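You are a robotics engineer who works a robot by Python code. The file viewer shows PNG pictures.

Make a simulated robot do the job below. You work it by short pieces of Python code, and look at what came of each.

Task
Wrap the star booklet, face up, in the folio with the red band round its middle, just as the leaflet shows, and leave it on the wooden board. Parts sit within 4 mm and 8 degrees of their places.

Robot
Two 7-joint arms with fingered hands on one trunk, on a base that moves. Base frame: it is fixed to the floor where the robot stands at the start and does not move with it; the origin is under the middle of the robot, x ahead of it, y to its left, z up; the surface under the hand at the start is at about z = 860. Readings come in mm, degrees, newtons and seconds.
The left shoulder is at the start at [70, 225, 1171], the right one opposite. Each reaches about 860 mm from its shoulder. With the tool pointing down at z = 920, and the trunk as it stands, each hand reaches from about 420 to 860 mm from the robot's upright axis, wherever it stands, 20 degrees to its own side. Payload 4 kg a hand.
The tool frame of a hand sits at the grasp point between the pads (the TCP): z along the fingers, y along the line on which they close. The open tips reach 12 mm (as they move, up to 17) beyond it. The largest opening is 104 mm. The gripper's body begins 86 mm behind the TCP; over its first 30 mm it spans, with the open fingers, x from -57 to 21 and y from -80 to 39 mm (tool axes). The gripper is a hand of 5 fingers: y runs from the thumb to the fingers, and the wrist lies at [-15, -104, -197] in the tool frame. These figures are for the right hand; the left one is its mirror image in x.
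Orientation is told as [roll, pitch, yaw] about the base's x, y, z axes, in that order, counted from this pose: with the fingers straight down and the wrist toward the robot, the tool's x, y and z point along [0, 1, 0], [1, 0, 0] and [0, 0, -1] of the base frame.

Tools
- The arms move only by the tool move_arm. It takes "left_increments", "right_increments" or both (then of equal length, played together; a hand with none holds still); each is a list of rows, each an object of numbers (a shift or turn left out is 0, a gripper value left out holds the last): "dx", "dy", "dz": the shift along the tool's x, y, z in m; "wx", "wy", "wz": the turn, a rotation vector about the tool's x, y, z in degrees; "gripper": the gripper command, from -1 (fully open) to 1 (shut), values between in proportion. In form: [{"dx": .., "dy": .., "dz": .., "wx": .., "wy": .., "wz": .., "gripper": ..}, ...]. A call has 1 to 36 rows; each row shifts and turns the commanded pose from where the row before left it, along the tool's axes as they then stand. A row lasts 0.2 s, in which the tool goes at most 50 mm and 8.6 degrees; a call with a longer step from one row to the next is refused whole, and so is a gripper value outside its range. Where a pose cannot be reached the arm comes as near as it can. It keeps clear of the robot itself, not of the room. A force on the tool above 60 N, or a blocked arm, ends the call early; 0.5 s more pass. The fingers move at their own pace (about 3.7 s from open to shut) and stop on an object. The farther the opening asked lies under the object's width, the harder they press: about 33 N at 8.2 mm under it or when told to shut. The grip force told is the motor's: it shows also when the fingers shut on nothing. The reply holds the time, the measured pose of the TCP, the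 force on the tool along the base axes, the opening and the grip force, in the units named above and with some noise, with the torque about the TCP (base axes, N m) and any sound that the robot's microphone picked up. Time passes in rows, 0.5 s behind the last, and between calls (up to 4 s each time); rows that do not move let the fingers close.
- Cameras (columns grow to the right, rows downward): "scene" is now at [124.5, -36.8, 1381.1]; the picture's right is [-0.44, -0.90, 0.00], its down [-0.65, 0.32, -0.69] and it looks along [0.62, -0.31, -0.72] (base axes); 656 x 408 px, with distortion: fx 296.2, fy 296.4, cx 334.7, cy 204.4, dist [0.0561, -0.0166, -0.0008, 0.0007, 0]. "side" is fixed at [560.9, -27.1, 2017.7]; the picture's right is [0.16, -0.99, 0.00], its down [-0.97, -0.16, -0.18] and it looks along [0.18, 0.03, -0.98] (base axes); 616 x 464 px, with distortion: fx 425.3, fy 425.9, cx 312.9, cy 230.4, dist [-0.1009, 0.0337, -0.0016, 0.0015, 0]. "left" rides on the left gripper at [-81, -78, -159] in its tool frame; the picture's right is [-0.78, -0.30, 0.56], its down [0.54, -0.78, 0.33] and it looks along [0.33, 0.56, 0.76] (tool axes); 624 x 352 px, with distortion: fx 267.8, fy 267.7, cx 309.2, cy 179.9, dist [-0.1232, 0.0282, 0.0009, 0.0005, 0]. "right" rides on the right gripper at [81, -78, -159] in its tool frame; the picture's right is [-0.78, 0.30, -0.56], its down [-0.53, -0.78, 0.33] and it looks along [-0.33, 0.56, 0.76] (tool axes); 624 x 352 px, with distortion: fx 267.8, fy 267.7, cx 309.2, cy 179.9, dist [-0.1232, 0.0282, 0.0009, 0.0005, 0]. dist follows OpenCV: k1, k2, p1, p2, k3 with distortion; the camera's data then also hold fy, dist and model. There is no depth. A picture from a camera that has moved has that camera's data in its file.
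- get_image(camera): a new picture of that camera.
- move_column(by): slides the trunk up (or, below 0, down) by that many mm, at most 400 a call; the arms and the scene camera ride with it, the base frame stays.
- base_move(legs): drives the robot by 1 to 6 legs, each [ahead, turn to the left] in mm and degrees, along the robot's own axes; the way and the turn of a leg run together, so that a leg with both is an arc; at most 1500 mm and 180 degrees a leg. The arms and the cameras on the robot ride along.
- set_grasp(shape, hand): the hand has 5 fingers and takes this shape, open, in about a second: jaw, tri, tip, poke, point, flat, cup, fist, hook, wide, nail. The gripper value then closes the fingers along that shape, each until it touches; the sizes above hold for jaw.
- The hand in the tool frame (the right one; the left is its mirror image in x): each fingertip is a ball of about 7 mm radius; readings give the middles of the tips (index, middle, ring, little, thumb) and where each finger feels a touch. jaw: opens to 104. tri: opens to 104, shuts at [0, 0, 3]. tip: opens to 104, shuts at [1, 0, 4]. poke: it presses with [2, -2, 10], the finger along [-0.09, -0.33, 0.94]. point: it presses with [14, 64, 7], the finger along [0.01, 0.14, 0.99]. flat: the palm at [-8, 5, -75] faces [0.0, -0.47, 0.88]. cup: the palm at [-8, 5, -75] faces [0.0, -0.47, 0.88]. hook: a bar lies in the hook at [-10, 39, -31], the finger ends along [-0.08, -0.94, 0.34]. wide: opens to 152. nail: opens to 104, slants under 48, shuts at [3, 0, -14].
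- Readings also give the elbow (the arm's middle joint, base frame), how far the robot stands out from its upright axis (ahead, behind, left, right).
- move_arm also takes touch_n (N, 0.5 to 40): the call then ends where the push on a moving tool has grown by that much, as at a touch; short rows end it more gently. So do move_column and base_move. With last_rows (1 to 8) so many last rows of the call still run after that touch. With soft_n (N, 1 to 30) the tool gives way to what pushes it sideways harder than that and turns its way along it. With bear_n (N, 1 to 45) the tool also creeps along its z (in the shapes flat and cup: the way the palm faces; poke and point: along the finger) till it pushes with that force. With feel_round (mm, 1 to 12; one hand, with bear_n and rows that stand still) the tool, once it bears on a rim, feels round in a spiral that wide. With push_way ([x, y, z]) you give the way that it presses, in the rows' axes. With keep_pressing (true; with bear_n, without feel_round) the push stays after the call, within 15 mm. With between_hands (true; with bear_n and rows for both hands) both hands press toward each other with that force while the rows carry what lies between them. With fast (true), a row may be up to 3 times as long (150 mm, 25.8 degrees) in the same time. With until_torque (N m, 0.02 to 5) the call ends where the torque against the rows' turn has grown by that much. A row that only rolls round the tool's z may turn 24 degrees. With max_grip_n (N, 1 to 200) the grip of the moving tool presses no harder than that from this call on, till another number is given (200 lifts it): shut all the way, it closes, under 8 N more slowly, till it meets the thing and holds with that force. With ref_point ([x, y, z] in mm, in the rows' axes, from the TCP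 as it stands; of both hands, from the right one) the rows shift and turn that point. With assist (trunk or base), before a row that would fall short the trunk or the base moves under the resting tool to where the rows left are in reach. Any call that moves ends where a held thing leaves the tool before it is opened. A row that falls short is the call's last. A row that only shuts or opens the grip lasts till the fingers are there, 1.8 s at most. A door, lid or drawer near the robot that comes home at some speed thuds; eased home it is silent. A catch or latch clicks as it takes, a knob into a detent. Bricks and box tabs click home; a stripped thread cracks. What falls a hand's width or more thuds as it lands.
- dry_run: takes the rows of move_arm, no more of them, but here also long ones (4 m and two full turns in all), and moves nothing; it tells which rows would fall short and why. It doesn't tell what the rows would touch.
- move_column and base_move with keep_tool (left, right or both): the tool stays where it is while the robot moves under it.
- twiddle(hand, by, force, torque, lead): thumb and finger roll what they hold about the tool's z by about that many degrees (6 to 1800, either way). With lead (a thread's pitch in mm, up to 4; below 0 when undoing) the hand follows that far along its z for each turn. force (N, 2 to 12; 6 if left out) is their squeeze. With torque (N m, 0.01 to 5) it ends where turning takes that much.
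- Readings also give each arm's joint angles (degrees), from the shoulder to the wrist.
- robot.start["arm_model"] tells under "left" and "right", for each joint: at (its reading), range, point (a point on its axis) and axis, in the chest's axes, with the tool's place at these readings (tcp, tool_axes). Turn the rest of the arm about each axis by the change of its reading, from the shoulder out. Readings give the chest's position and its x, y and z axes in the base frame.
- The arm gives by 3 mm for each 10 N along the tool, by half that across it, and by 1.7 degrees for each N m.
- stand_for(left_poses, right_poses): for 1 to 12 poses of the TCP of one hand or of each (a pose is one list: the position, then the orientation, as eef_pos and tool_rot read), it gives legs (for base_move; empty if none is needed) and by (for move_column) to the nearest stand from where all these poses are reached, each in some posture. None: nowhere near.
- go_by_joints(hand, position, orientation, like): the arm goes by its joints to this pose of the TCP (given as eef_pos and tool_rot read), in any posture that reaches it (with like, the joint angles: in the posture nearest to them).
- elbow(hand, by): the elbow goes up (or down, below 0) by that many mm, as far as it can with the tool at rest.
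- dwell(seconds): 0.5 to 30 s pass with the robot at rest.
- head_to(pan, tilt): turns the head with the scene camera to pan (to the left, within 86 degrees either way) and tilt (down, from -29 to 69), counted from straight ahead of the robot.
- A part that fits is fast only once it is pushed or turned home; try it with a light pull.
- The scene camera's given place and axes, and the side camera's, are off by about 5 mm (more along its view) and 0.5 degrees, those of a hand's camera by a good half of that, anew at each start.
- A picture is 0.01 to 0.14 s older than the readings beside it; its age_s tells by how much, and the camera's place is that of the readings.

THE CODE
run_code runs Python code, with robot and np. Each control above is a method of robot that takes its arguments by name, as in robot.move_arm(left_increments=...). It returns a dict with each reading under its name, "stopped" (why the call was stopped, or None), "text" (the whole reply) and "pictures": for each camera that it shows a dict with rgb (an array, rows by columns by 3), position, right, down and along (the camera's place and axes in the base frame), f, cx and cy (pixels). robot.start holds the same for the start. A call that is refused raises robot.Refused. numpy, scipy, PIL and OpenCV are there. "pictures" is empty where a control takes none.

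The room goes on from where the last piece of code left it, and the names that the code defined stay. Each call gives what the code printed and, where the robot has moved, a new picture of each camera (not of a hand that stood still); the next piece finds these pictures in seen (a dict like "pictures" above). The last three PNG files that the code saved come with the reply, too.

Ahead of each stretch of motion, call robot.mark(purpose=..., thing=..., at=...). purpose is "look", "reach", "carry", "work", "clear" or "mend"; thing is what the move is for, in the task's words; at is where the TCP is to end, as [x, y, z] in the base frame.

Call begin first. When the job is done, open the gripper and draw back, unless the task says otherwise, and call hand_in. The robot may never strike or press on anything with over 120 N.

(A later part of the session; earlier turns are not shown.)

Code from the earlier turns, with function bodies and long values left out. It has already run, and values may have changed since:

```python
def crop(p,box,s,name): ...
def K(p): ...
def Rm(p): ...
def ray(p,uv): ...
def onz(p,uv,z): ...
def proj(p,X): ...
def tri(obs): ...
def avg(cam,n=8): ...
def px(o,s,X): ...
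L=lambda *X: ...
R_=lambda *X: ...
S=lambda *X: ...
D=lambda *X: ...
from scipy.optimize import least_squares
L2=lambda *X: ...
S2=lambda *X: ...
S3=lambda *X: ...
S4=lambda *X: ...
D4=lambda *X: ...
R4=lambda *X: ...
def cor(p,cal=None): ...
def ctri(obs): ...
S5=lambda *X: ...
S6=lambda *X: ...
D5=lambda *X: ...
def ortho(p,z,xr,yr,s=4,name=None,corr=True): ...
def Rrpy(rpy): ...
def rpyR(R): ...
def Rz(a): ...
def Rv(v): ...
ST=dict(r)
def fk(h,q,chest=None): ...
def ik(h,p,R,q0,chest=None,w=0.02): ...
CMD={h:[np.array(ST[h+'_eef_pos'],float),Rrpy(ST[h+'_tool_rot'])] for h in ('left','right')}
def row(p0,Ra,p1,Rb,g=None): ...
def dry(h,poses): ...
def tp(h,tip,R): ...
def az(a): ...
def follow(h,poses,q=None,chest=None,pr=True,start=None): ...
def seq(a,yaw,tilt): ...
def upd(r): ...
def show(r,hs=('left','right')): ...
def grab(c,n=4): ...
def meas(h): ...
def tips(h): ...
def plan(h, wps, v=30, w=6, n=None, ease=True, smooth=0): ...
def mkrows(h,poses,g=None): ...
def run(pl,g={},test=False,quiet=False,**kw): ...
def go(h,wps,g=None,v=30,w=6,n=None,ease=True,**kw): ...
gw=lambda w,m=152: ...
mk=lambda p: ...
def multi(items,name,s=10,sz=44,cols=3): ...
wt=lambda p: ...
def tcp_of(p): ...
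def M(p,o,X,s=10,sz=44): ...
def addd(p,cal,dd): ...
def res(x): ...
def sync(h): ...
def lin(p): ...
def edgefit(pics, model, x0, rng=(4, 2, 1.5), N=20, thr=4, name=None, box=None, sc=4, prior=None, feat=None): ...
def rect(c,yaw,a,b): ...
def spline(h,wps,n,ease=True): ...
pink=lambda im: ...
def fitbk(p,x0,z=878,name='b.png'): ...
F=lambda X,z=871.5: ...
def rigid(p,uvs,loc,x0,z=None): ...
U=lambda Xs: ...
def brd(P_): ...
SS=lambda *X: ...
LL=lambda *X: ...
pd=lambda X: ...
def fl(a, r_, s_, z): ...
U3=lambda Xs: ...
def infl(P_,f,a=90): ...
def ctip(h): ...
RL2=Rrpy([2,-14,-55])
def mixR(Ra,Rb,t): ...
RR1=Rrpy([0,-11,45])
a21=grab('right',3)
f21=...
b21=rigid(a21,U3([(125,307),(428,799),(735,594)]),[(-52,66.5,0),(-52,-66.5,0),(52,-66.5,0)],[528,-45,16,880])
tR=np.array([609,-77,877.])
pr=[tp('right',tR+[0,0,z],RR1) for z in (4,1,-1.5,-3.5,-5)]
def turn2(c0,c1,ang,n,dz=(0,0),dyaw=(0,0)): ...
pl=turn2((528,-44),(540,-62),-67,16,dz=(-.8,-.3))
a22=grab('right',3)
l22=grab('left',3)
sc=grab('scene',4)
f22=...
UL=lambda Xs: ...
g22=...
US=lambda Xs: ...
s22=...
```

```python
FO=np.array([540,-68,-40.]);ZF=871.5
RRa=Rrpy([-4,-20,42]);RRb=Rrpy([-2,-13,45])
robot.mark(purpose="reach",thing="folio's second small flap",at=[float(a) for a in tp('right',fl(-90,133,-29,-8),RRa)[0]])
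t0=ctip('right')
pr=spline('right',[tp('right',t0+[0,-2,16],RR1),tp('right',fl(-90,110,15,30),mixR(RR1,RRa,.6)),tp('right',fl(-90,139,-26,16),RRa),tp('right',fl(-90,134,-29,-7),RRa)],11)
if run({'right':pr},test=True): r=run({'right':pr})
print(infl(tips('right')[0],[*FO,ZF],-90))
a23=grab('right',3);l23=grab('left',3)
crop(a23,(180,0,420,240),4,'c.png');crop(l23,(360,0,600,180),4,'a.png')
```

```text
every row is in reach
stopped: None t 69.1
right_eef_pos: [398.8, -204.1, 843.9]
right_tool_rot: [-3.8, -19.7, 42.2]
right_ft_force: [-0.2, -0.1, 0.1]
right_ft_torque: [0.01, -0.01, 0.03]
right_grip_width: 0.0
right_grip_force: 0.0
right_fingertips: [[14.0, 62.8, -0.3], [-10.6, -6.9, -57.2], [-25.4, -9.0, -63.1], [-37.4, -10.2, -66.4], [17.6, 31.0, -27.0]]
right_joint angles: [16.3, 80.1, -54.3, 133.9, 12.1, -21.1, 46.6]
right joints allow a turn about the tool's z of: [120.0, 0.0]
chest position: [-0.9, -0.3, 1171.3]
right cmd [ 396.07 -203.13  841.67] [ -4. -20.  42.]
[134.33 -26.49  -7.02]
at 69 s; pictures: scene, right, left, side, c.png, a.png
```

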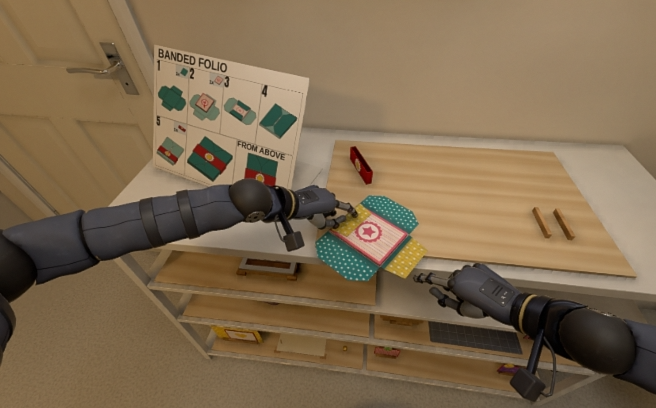

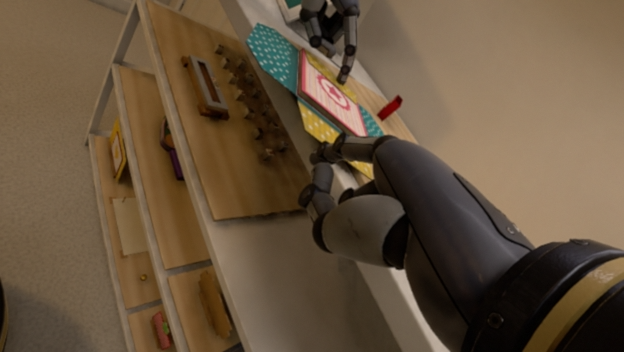

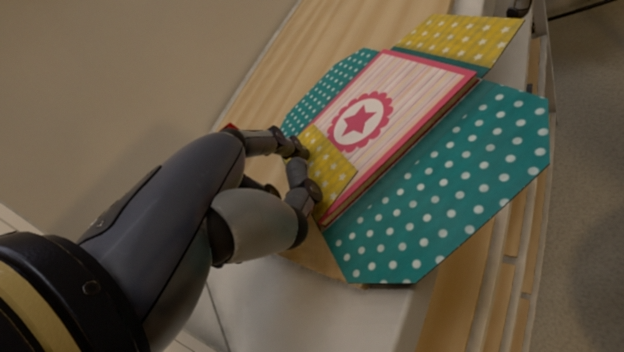

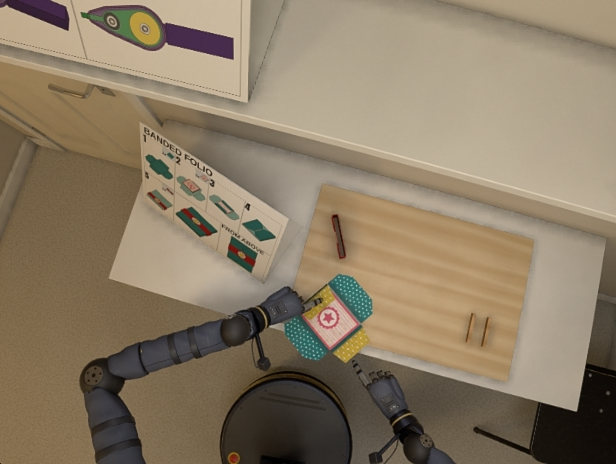

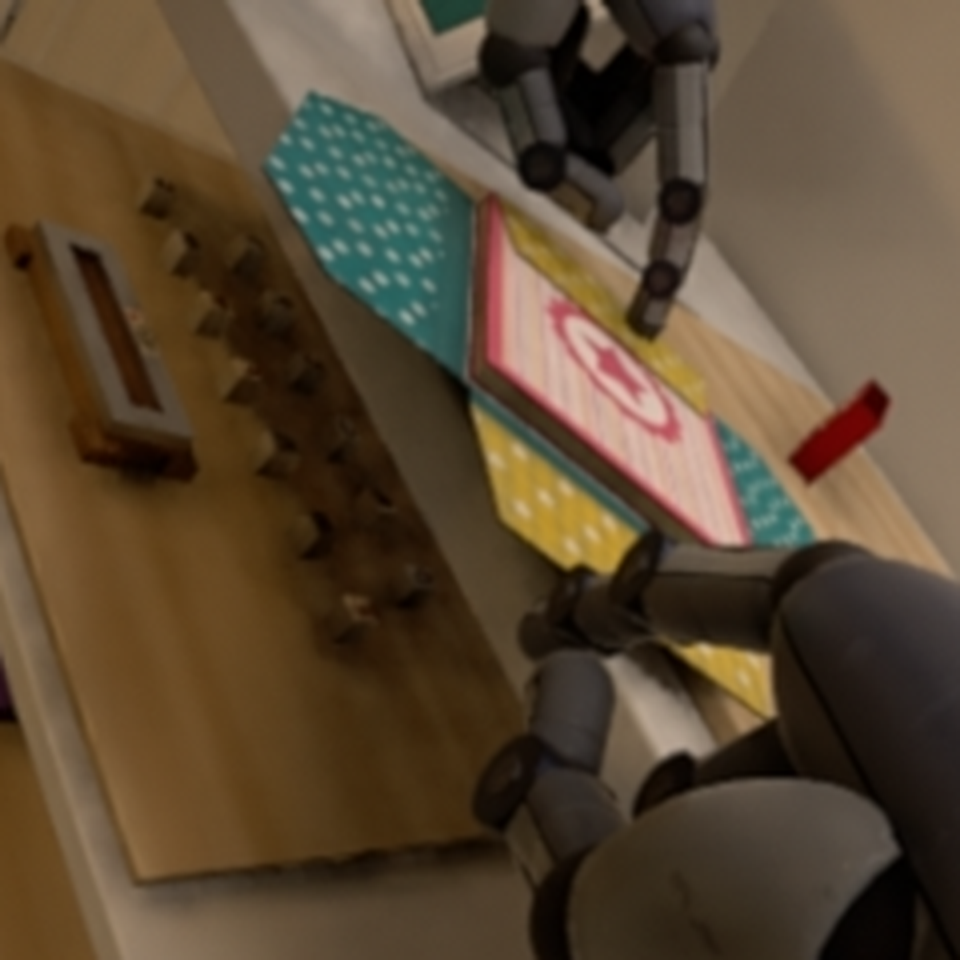

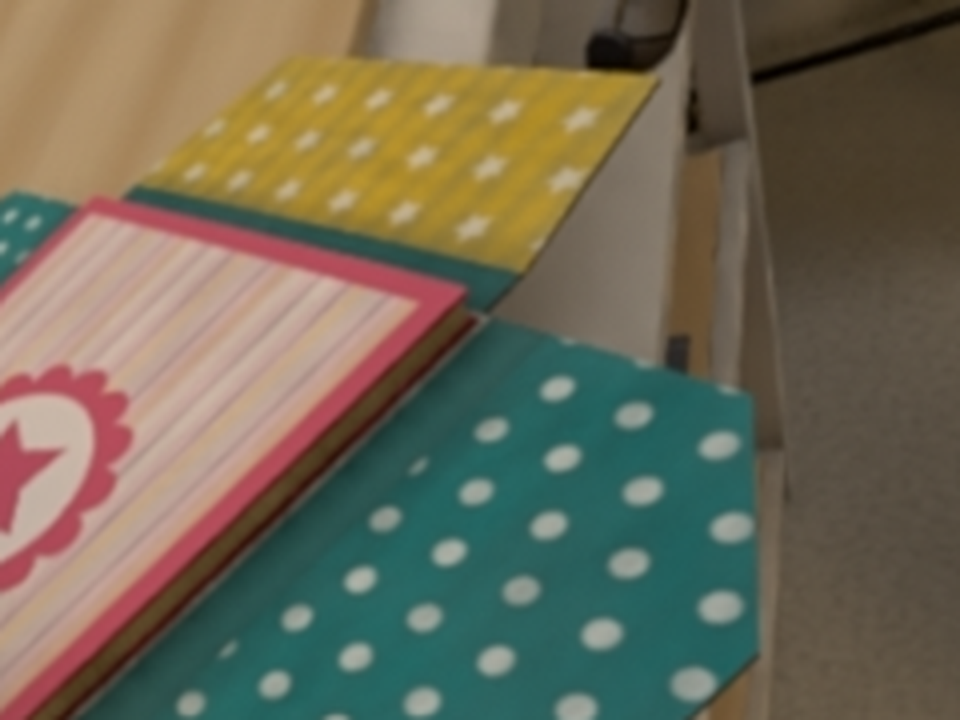

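```python
UU=lambda Xs:[px((180,0),4,X) for X in Xs]
f23=rigid(a23,UU([(465,385),(498,522),(327,275),(261,170),(310,89),(476,205)]),[(-54.5,-70,0),(-43.3,-120.3,0),(-95,-70,0),(-119,-41,0),(-119,41,0),(-54.5,70,0)],[540,-62,-45,872]);print(f23)
pR,RR=tcp_of(a23);rel=infl(pR+RR@np.array(ST['right_fingertips'][0]),f23[0],-90);print(rel)
assert abs(rel[0]-134)<3 and abs(rel[1]+28)<5
robot.mark(purpose="work",thing="folio's second small flap",at=[float(a) for a in tp('right',fl(-90,46,20,13),RRb)[0]])
path=[(128,-29,-15),(121,-28,-17.5),(121,-28,-12),(120.5,-27,-6),(119.5,-26,1),(116.5,-24,8),(112.5,-21,15),(107,-17,21),(100,-12,26),(92,-7,29),(83,-2,31)]
pr=[tp('right',fl(-90,*a),RRa) for a in path]
path=[(74,3,33),(65,8,33),(57,13,29.5),(50.5,17,23.5),(47.5,19,18),(46.5,20,14.5),(46.3,20,12),(46.3,20,10),(46.3,20,8.5)]
pr+=[tp('right',fl(-90,*a),mixR(RRa,RRb,min(1,(i+1)/4))) for i,a in enumerate(path)]
if run({'right':pr},test=True): r=run({'right':pr},touch_n=7)
print(infl(tips('right')[0],[*FO,ZF],-90))
a24=grab('right',3);l24=grab('left',3)
crop(a24,(160,20,420,280),4,'c.png');crop(l24,(260,20,560,300),4,'a.png')
```

```text
(array([541.3 , -68.84, -41.22, 869.2 ]), np.float64(0.53))
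[135.88 -24.36  -4.94]
every row is in reach
stopped: None t 75.7
right_eef_pos: [493.2, -170.6, 867.3]
right_tool_rot: [-1.9, -13.6, 45.3]
right_ft_force: [-2.7, -0.7, 5.1]
right_ft_torque: [0.27, -0.14, 0.05]
right_grip_width: 0.0
right_grip_force: 0.0
right_fingertips: [[14.0, 64.0, 0.1], [-10.6, -6.9, -57.2], [-25.4, -9.0, -63.1], [-37.4, -10.2, -66.4], [17.6, 31.0, -27.0]]
right_touch: [[14.4, 62.9, 3.8], -, -, -, -]
right_joint angles: [47.3, 64.4, -66.0, 119.5, 55.5, -35.7, 13.0]
right joints allow a turn about the tool's z of: [100.0, -200.0]
chest position: [-2.0, 0.1, 1170.3]
right cmd [ 491.11 -170.78  864.25] [ -2. -13.  45.]
[45.4  21.27 10.3 ]
at 76 s; pictures: scene, right, left, side, c.png, a.png
```

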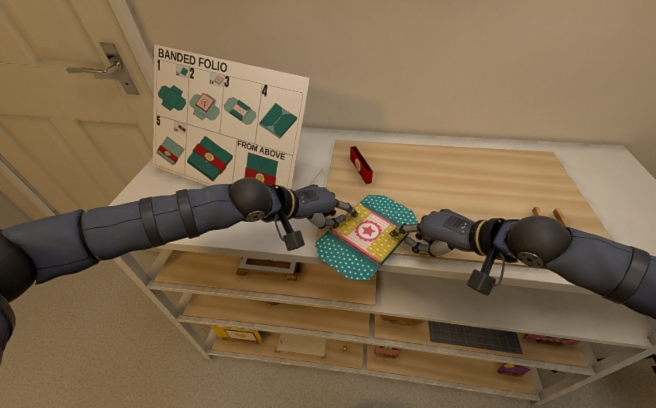

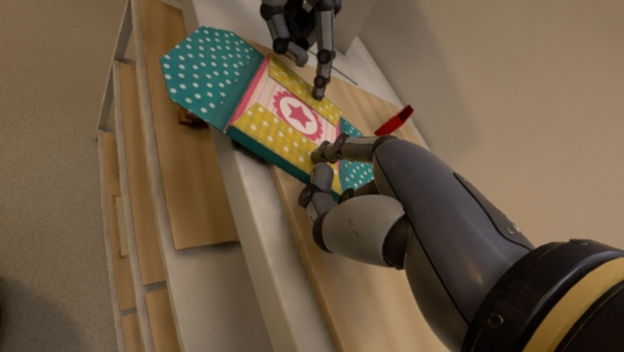

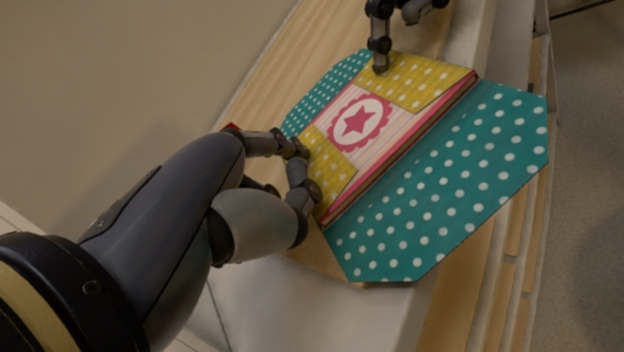

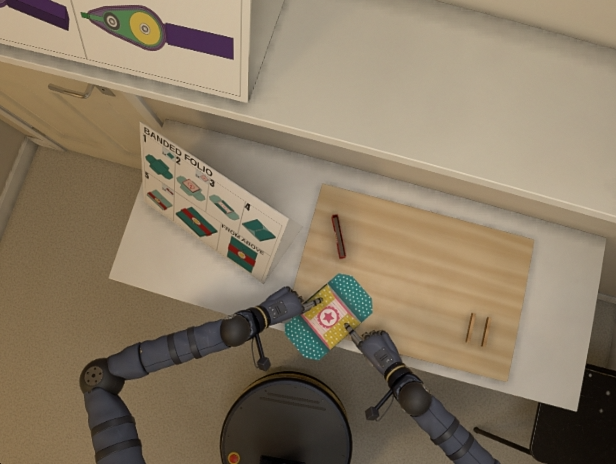

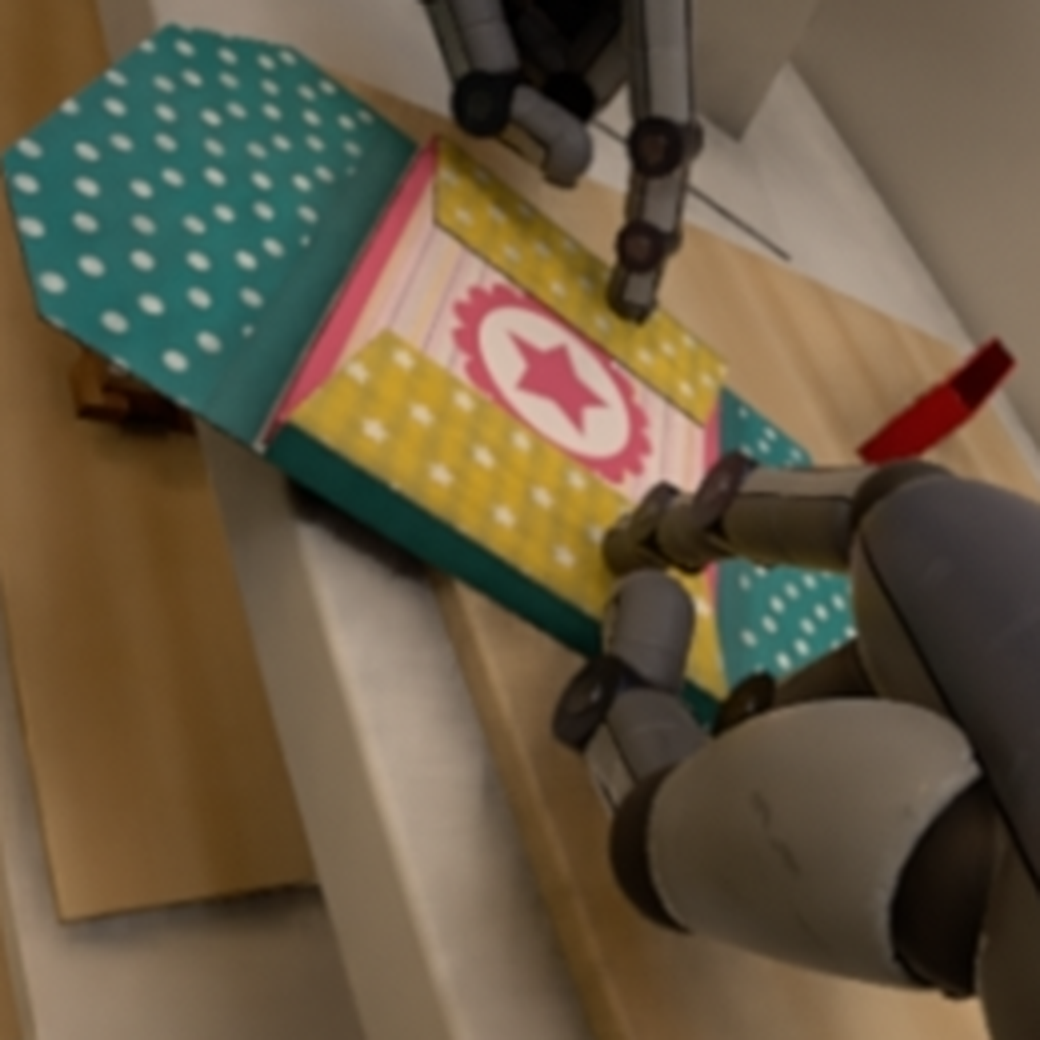

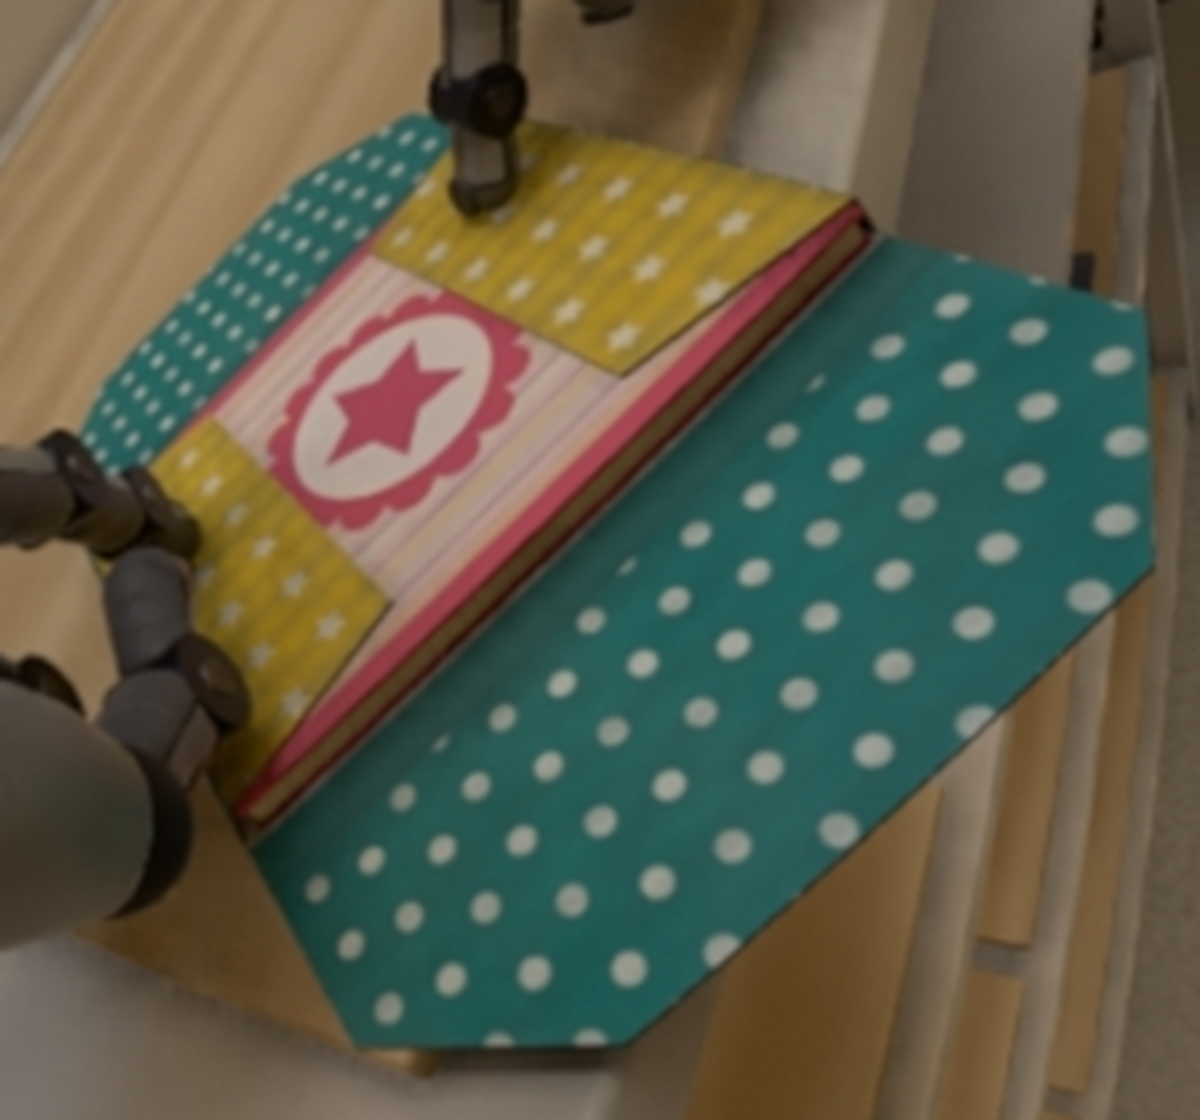

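```python
FO=np.array([540,-66.5,-40.3]);ZF=871.5
RLa=Rrpy([3,-20,-48]);RLb=Rrpy([2,-13,-52])
robot.mark(purpose="reach",thing="folio's first big flap",at=[float(a) for a in tp('left',fl(180,133,10,-8),RLa)[0]])
t0=ctip('left')
pl=spline('left',[tp('left',t0+[-2,0,20],RL2),tp('left',fl(180,55,-22,58),mixR(RL2,RLa,.4))],7)
if run({'left':pl},test=True): r=run({'left':pl})
a25=grab('right',3);l25=grab('left',3)
crop(a25,(160,0,420,260),4,'c.png');crop(l25,(260,20,560,300),4,'a.png')
```

```text
every row is in reach
stopped: None t 77.5
left_eef_pos: [485.9, 43.0, 911.4]
left_tool_rot: [2.4, -16.5, -51.9]
left_ft_force: [-0.6, 0.2, -0.2]
left_ft_torque: [-0.01, 0.01, -0.01]
left_grip_width: 96.0
left_grip_force: 0.1
left_fingertips: [[-13.8, 62.2, -0.3], [9.3, -6.9, -57.4], [24.7, -10.6, -63.0], [37.0, -9.0, -66.8], [-17.7, 30.5, -27.5]]
left_joint angles: [66.2, 48.9, -82.0, 122.0, 44.0, -41.7, 32.3]
left joints allow a turn about the tool's z of: [200.0, -130.0]
chest position: [0.6, 0.4, 1171.7]
left cmd [485.57  43.42 910.18] [  2.49 -16.39 -52.21]
at 78 s; pictures: scene, left, side, c.png, a.png
```

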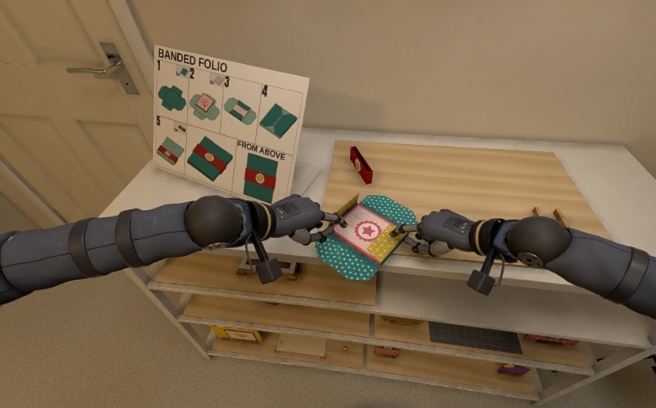

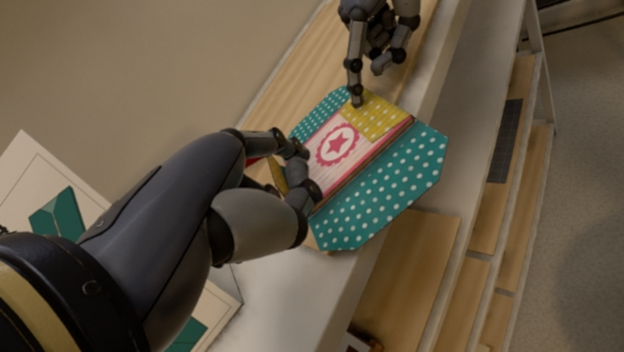

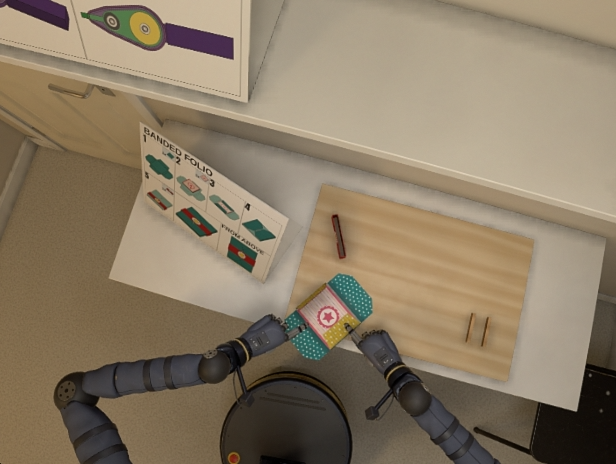

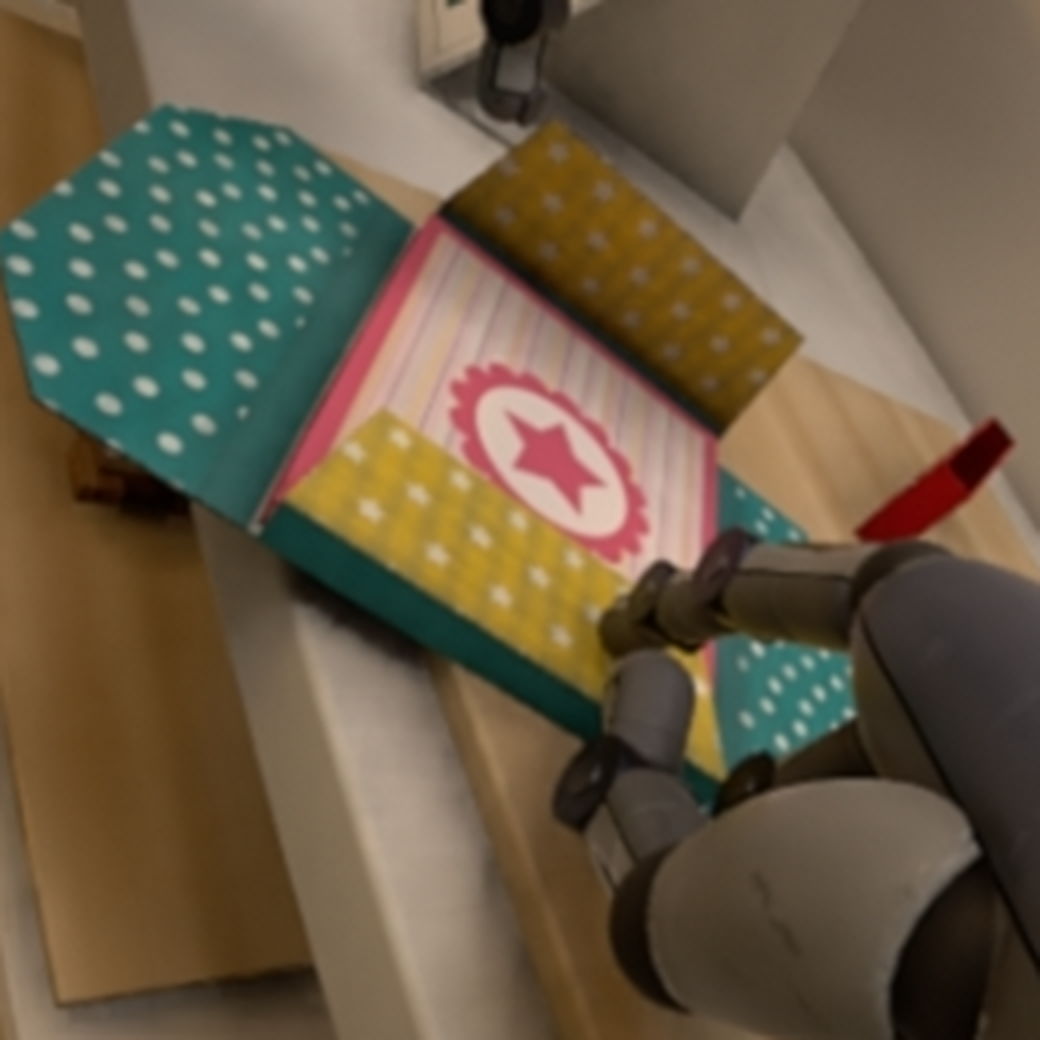

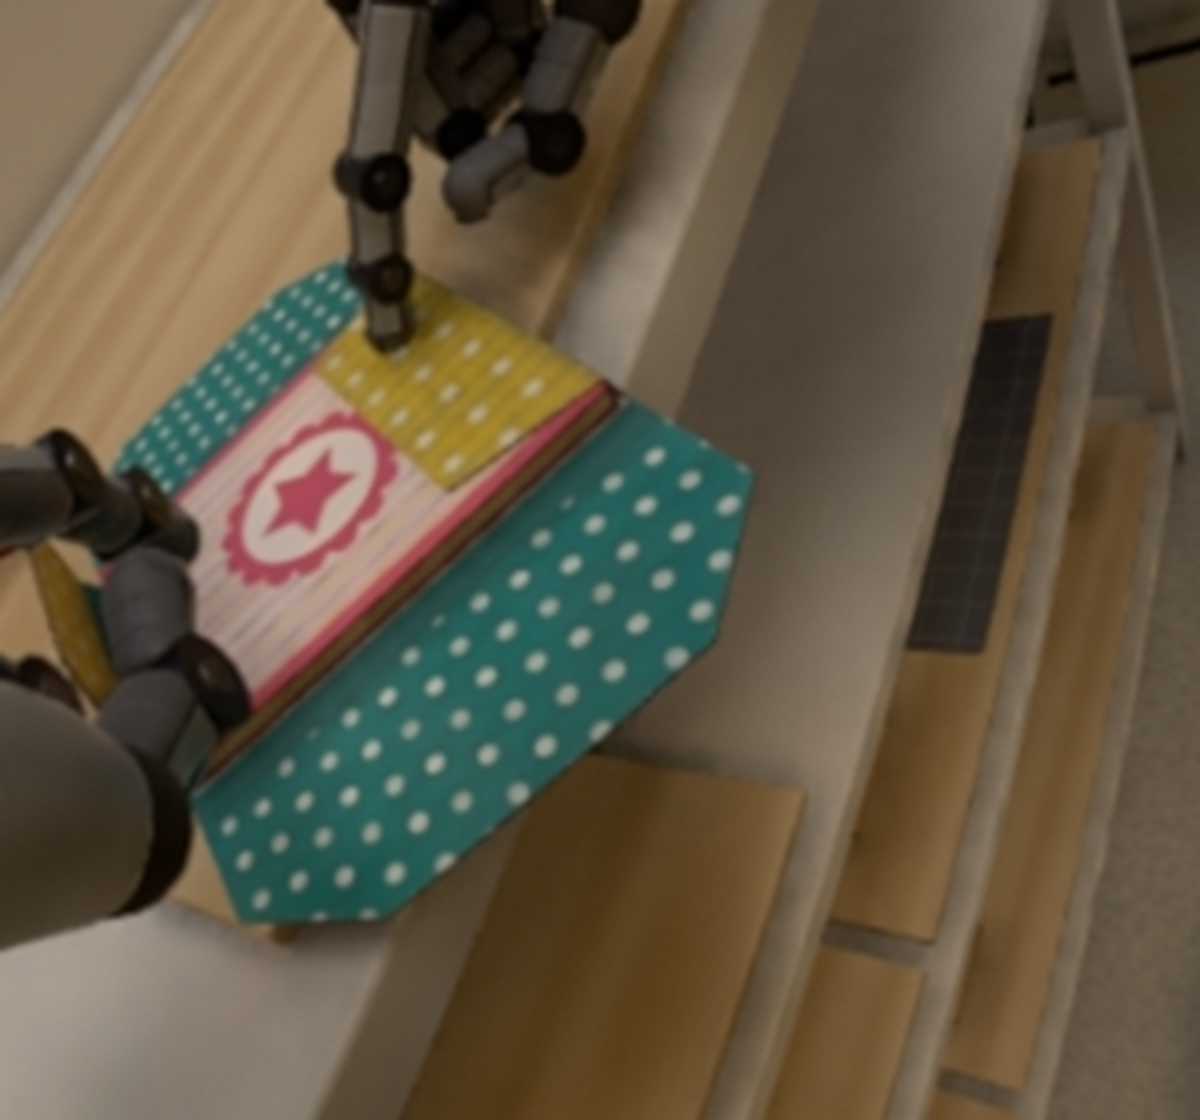

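```python
UU=lambda Xs:[px((160,0),4,X) for X in Xs]
f25=rigid(a25,UU([(249,528),(30,396),(166,101),(289,126),(415,227)]),[(-54.5,-70,0),(-95,-70,0),(-119,41,0),(-95,70,0),(-54.5,70,0)],[540,-62,-45,872]);print(f25)
def flapfit(p,f,a,uvs,locs,h1,sp,x0=(60,40)):
    # locs: (distance along flap from 2nd hinge, s)
    q=cor(p)
    def W(x):
        o=[]
        for d,s_ in locs:
            r_=h1+sp*np.cos(np.radians(x[0]))+d*np.cos(np.radians(x[0]+x[1]));z=sp*np.sin(np.radians(x[0]))+d*np.sin(np.radians(x[0]+x[1]))
            o.append(np.array([f[0],f[1],f[3]+z])+r_*az(f[2]+a)+s_*az(f[2]+a+90))
        return np.array(o)
    s=least_squares(lambda x:(proj(q,W(x))-uvs).ravel(),x0);return s.x,s.x.sum(),abs(s.fun).max()
print(flapfit(a25,f25[0],90,np.array(UU([(556,120),(805,340),(438,212),(722,437)])),[(41.6,43.3),(41.6,-43.3),(0,52.5),(0,-52.5)],70,8.7))
sc=grab('scene',6);sd=grab('side',6);a25b=grab('right',3)
crop(sc,(300,180,440,290),8,'a.png');crop(sd,(275,265,385,370),9,'b.png');crop(a25b,(160,0,420,260),4,'c.png')
```

```text
(array([542.01, -67.47, -40.3 , 871.01]), np.float64(0.71))
(array([103.03,  -2.2 ]), np.float64(100.82536845108767), np.float64(0.9312816638745005))
at 78 s; pictures: a.png, b.png, c.png
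```

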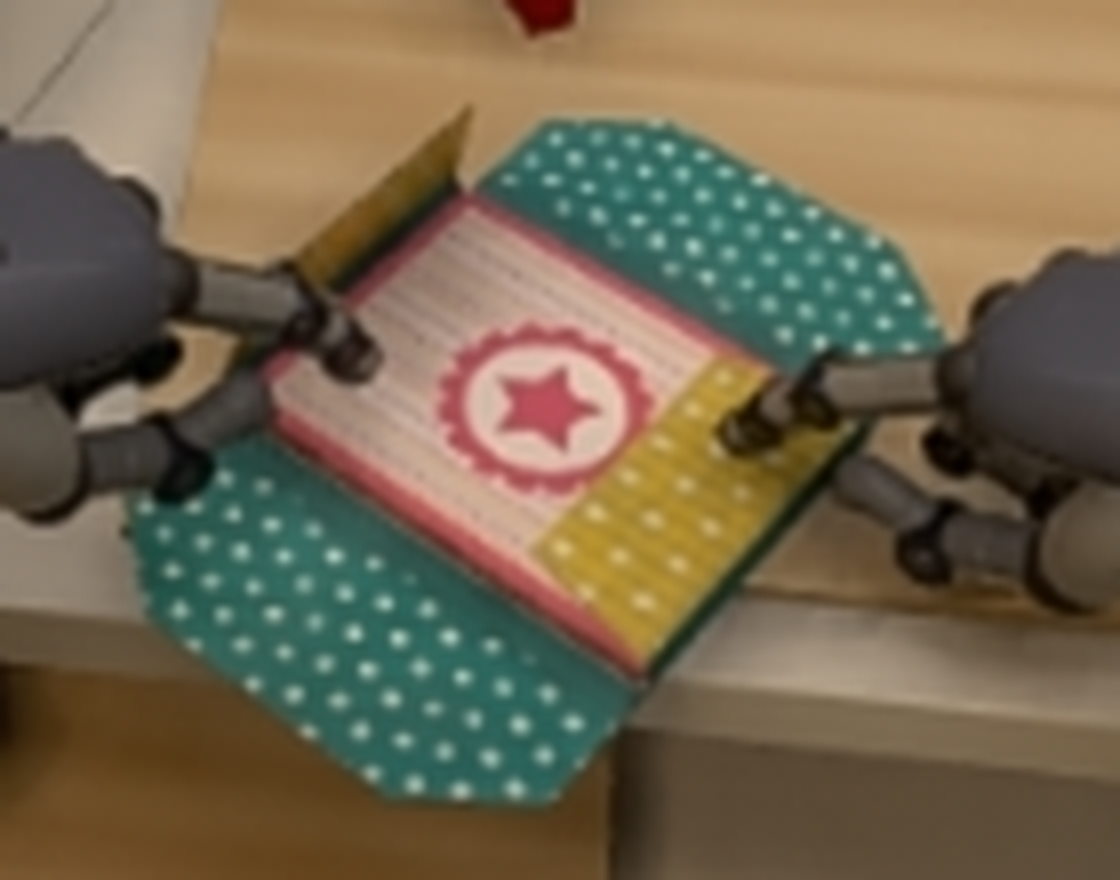

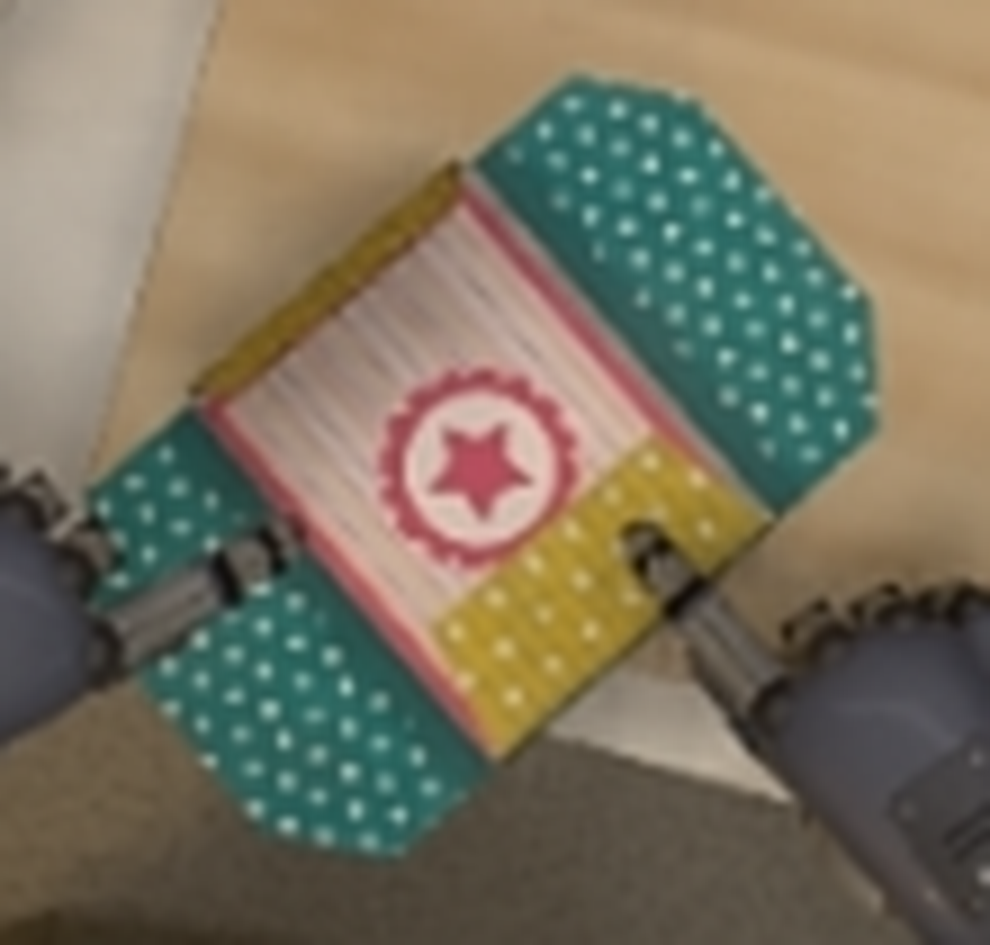

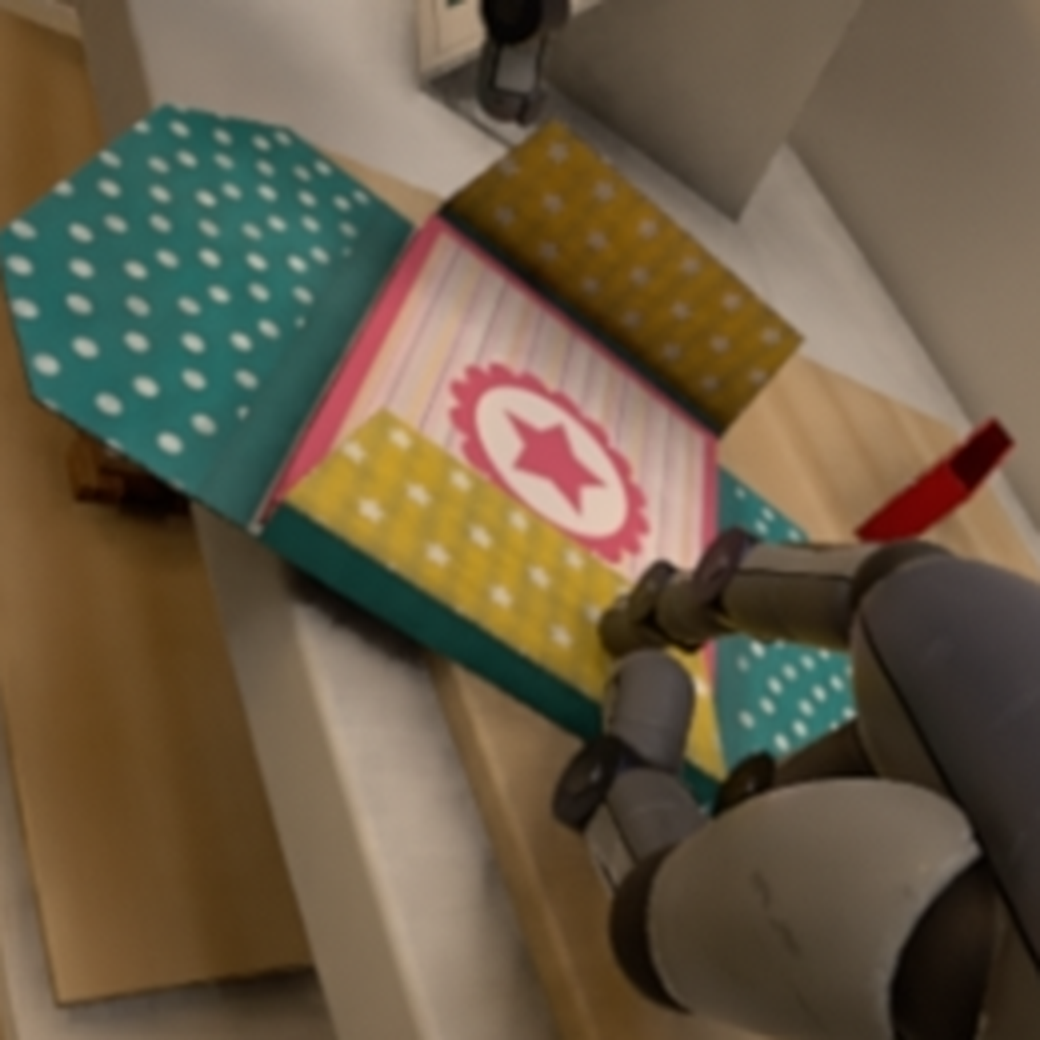

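```python
FO=np.array([540.5,-67,-40.3])
RW=Rrpy([-3,-1,49.7]);cW=fl(0,26,0,0);cW[2]=0
robot.mark(purpose="reach",thing="folio's two small flaps",at=[float(cW[0]),float(cW[1]),897])
t0=ctip('right')
pr=spline('right',[tp('right',t0+[2,2,30],RRb),tp('right',t0+[14,16,72],mixR(RRb,RW,.5)),(cW+[0,0,950],RW)],10)
pl=spline('left',[tp('left',fl(180,115,-6,42),RLa),tp('left',fl(180,138,0,14),RLa),tp('left',fl(180,134,0,-7),RLa)],10)
if run({'right':pr,'left':pl},test=True):
    r=run({'right':pr,'left':pl},quiet=True)
    r=upd(robot.set_grasp(shape='wide',hand='right'));show(r)
a26=grab('right',3);l26=grab('left',3)
crop(a26,(40,0,420,352),3,'c.png');crop(l26,(220,0,480,220),4,'a.png')
```

```text
every row is in reach
right cmd [560.33 -83.82 950.  ] [-3.  -1.  49.7]
left cmd [408.31  74.16 841.44] [  3. -20. -48.]
stopped: None t 81.5
left_eef_pos: [409.0, 74.5, 843.1]
left_tool_rot: [2.7, -19.6, -47.4]
left_ft_force: [0.5, 0.7, 0.1]
left_ft_torque: [-0.02, -0.02, 0.0]
left_grip_width: 96.0
left_grip_force: 0.1
left_fingertips: [[-13.8, 62.2, -0.3], [9.3, -6.9, -57.4], [24.7, -10.6, -63.0], [37.0, -9.0, -66.8], [-17.7, 30.5, -27.5]]
left_joint angles: [43.1, 57.4, -79.2, 132.9, 11.8, -39.9, 47.5]
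right_eef_pos: [561.0, -83.2, 950.7]
right_tool_rot: [-2.9, -0.9, 49.6]
right_ft_force: [0.2, 0.2, -0.3]
right_ft_torque: [-0.04, -0.05, 0.01]
right_grip_width: 125.7
right_grip_force: 0.1
right_fingertips: [[7.6, 82.4, -14.3], [-10.7, 75.8, -9.5], [-27.4, 73.3, -11.8], [-46.8, 69.4, -28.3], [1.0, -80.9, -13.5]]
right_joint angles: [69.9, 39.5, -67.9, 103.2, 67.7, -65.0, 9.8]
chest position: [1.1, 0.5, 1171.6]
at 82 s; pictures: scene, right, left, side, c.png, a.png
```

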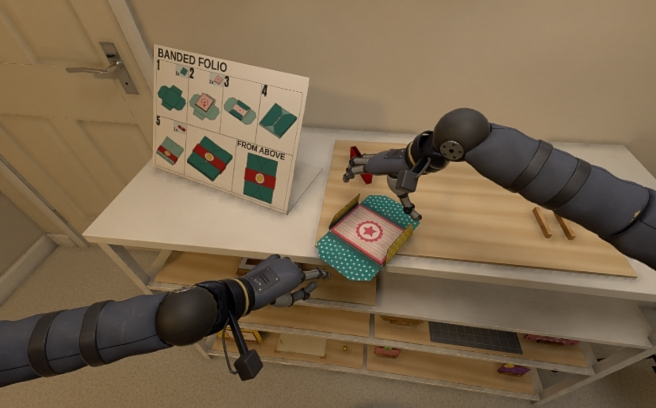

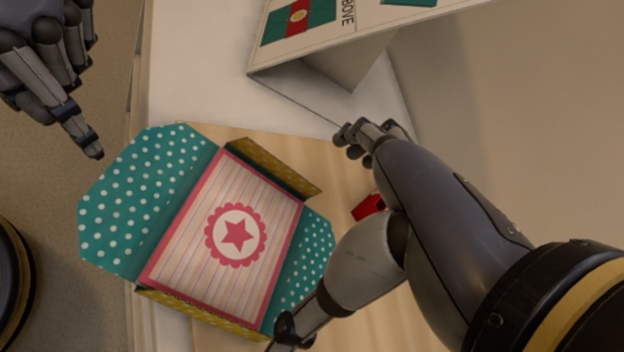

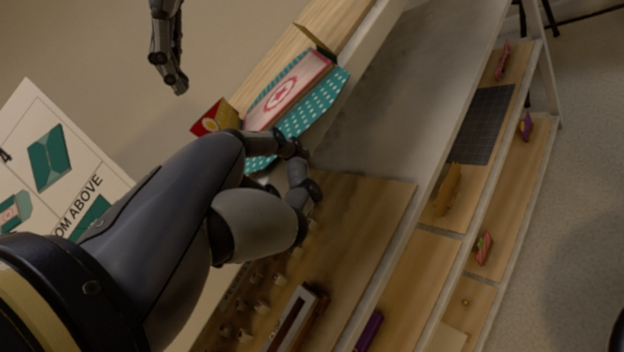

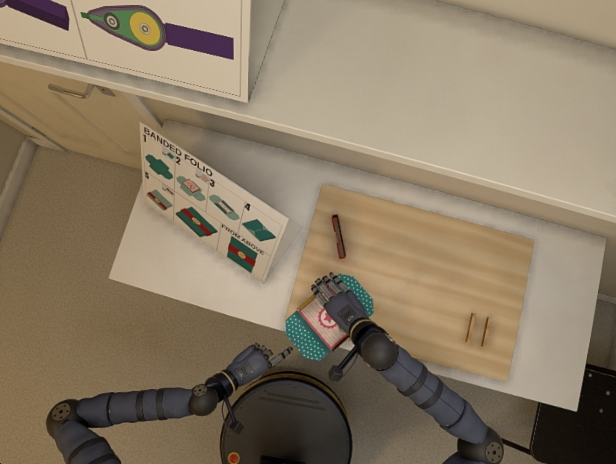

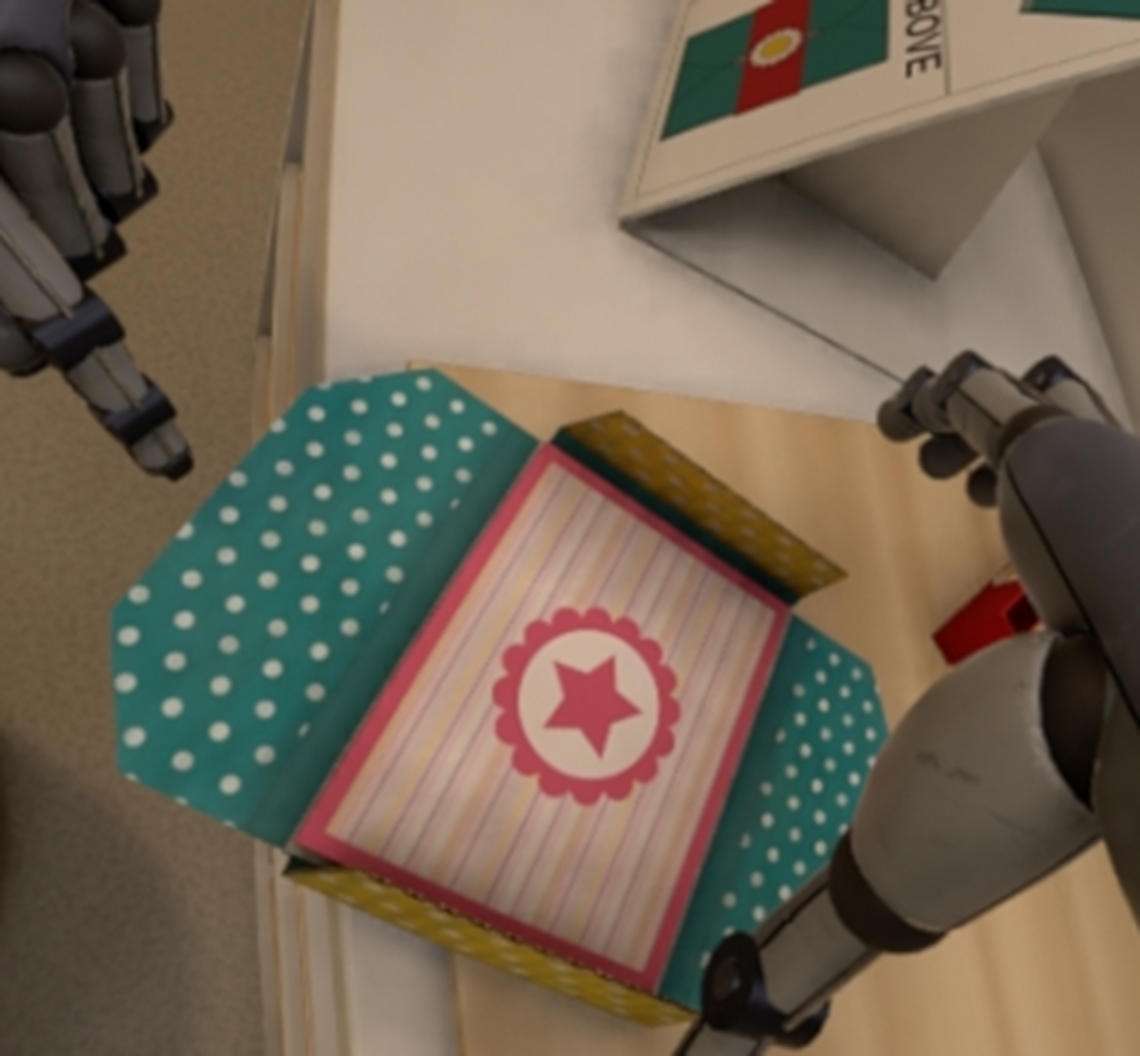

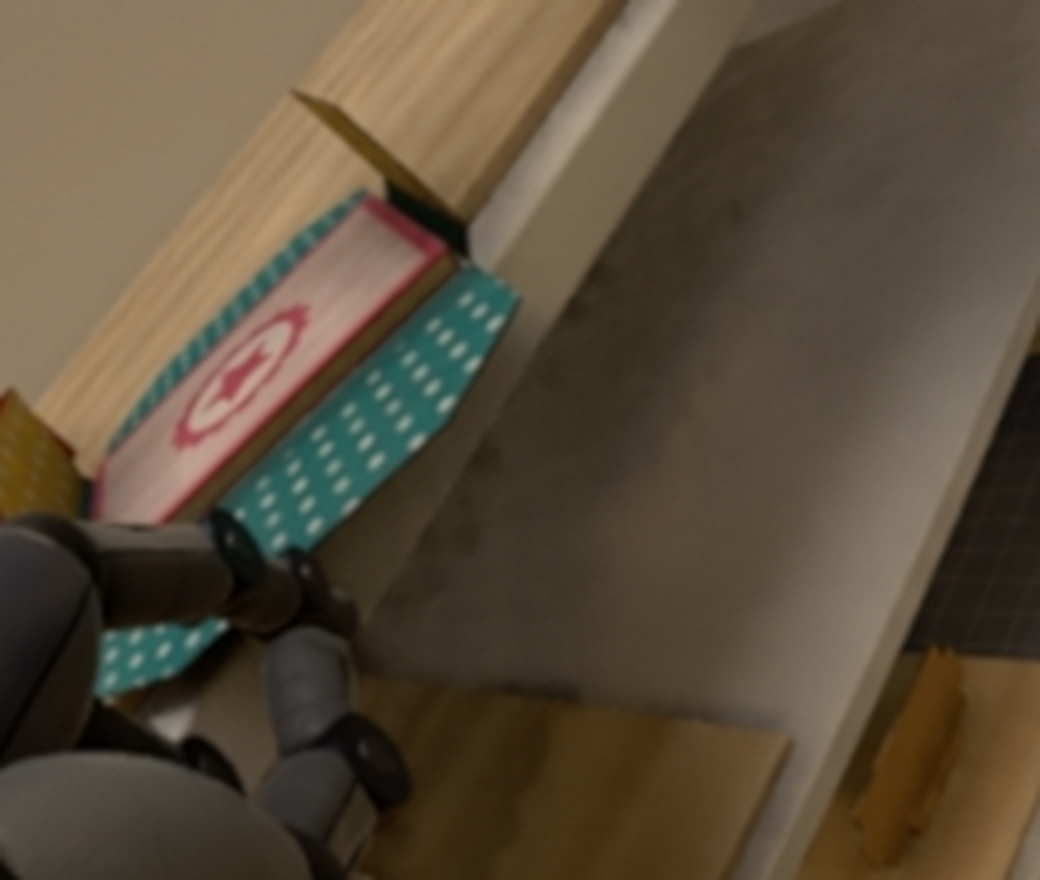

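```python
f26=rigid(a26,U3([(543,442),(284,851),(437,365),(309,385),(109,615),(118,770),(795,615),(868,662)]),[(-54.5,70,0),(-54.5,-70,0),(-95,70,0),(-119,41,0),(-119,-41,0),(-95,-70,0),(54.5,70,0),(95,70,0)],[540,-62,-45,872]);print(f26,tcp_of(a26)[0])
print(flapfit(a26,f26[0],90,np.array(U3([(622,409),(849,575),(565,427),(797,600)])),[(41.6,43.3),(41.6,-43.3),(0,52.5),(0,-52.5)],70,8.7))
UU=lambda Xs:[px((220,0),4,X) for X in Xs]
g26=rigid(l26,UU([(468,262),(523,297),(447,427),(185,675),(92,703)]),[(-54.5,-70,0),(-95,-70,0),(-119,-41,0),(-119,41,0),(-95,70,0)],[540,-62,-45,872]);print(g26)
print(flapfit(l26,g26[0],-90,np.array(UU([(291,91),(468,226)])),[(41.6,43.3),(0,-52.5)],70,8.7))
pL,RL=tcp_of(l26);print(infl(pL+RL@np.array(ST['left_fingertips'][0]),g26[0],180))
print(fitbk(a26,[540,-67,-40.3],z=f26[0][3]+7.4))
```

```text
(array([542.81, -70.9 , -40.17, 872.38]), np.float64(1.05)) [562.14 -84.67 951.56]
(array([71.2 , 32.44]), np.float64(103.63478670430203), np.float64(2.0139311225432266))
(array([543.91, -65.54, -39.23, 869.41]), np.float64(1.8))
(array([54.58, 40.04]), np.float64(94.6186587450782), np.float64(0.9591013540579496))
[136.1   -3.88  -6.48]
(array([540.8 , -69.86, -40.07]), 0.24, 120)
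at 82 s; pictures: b.png
```

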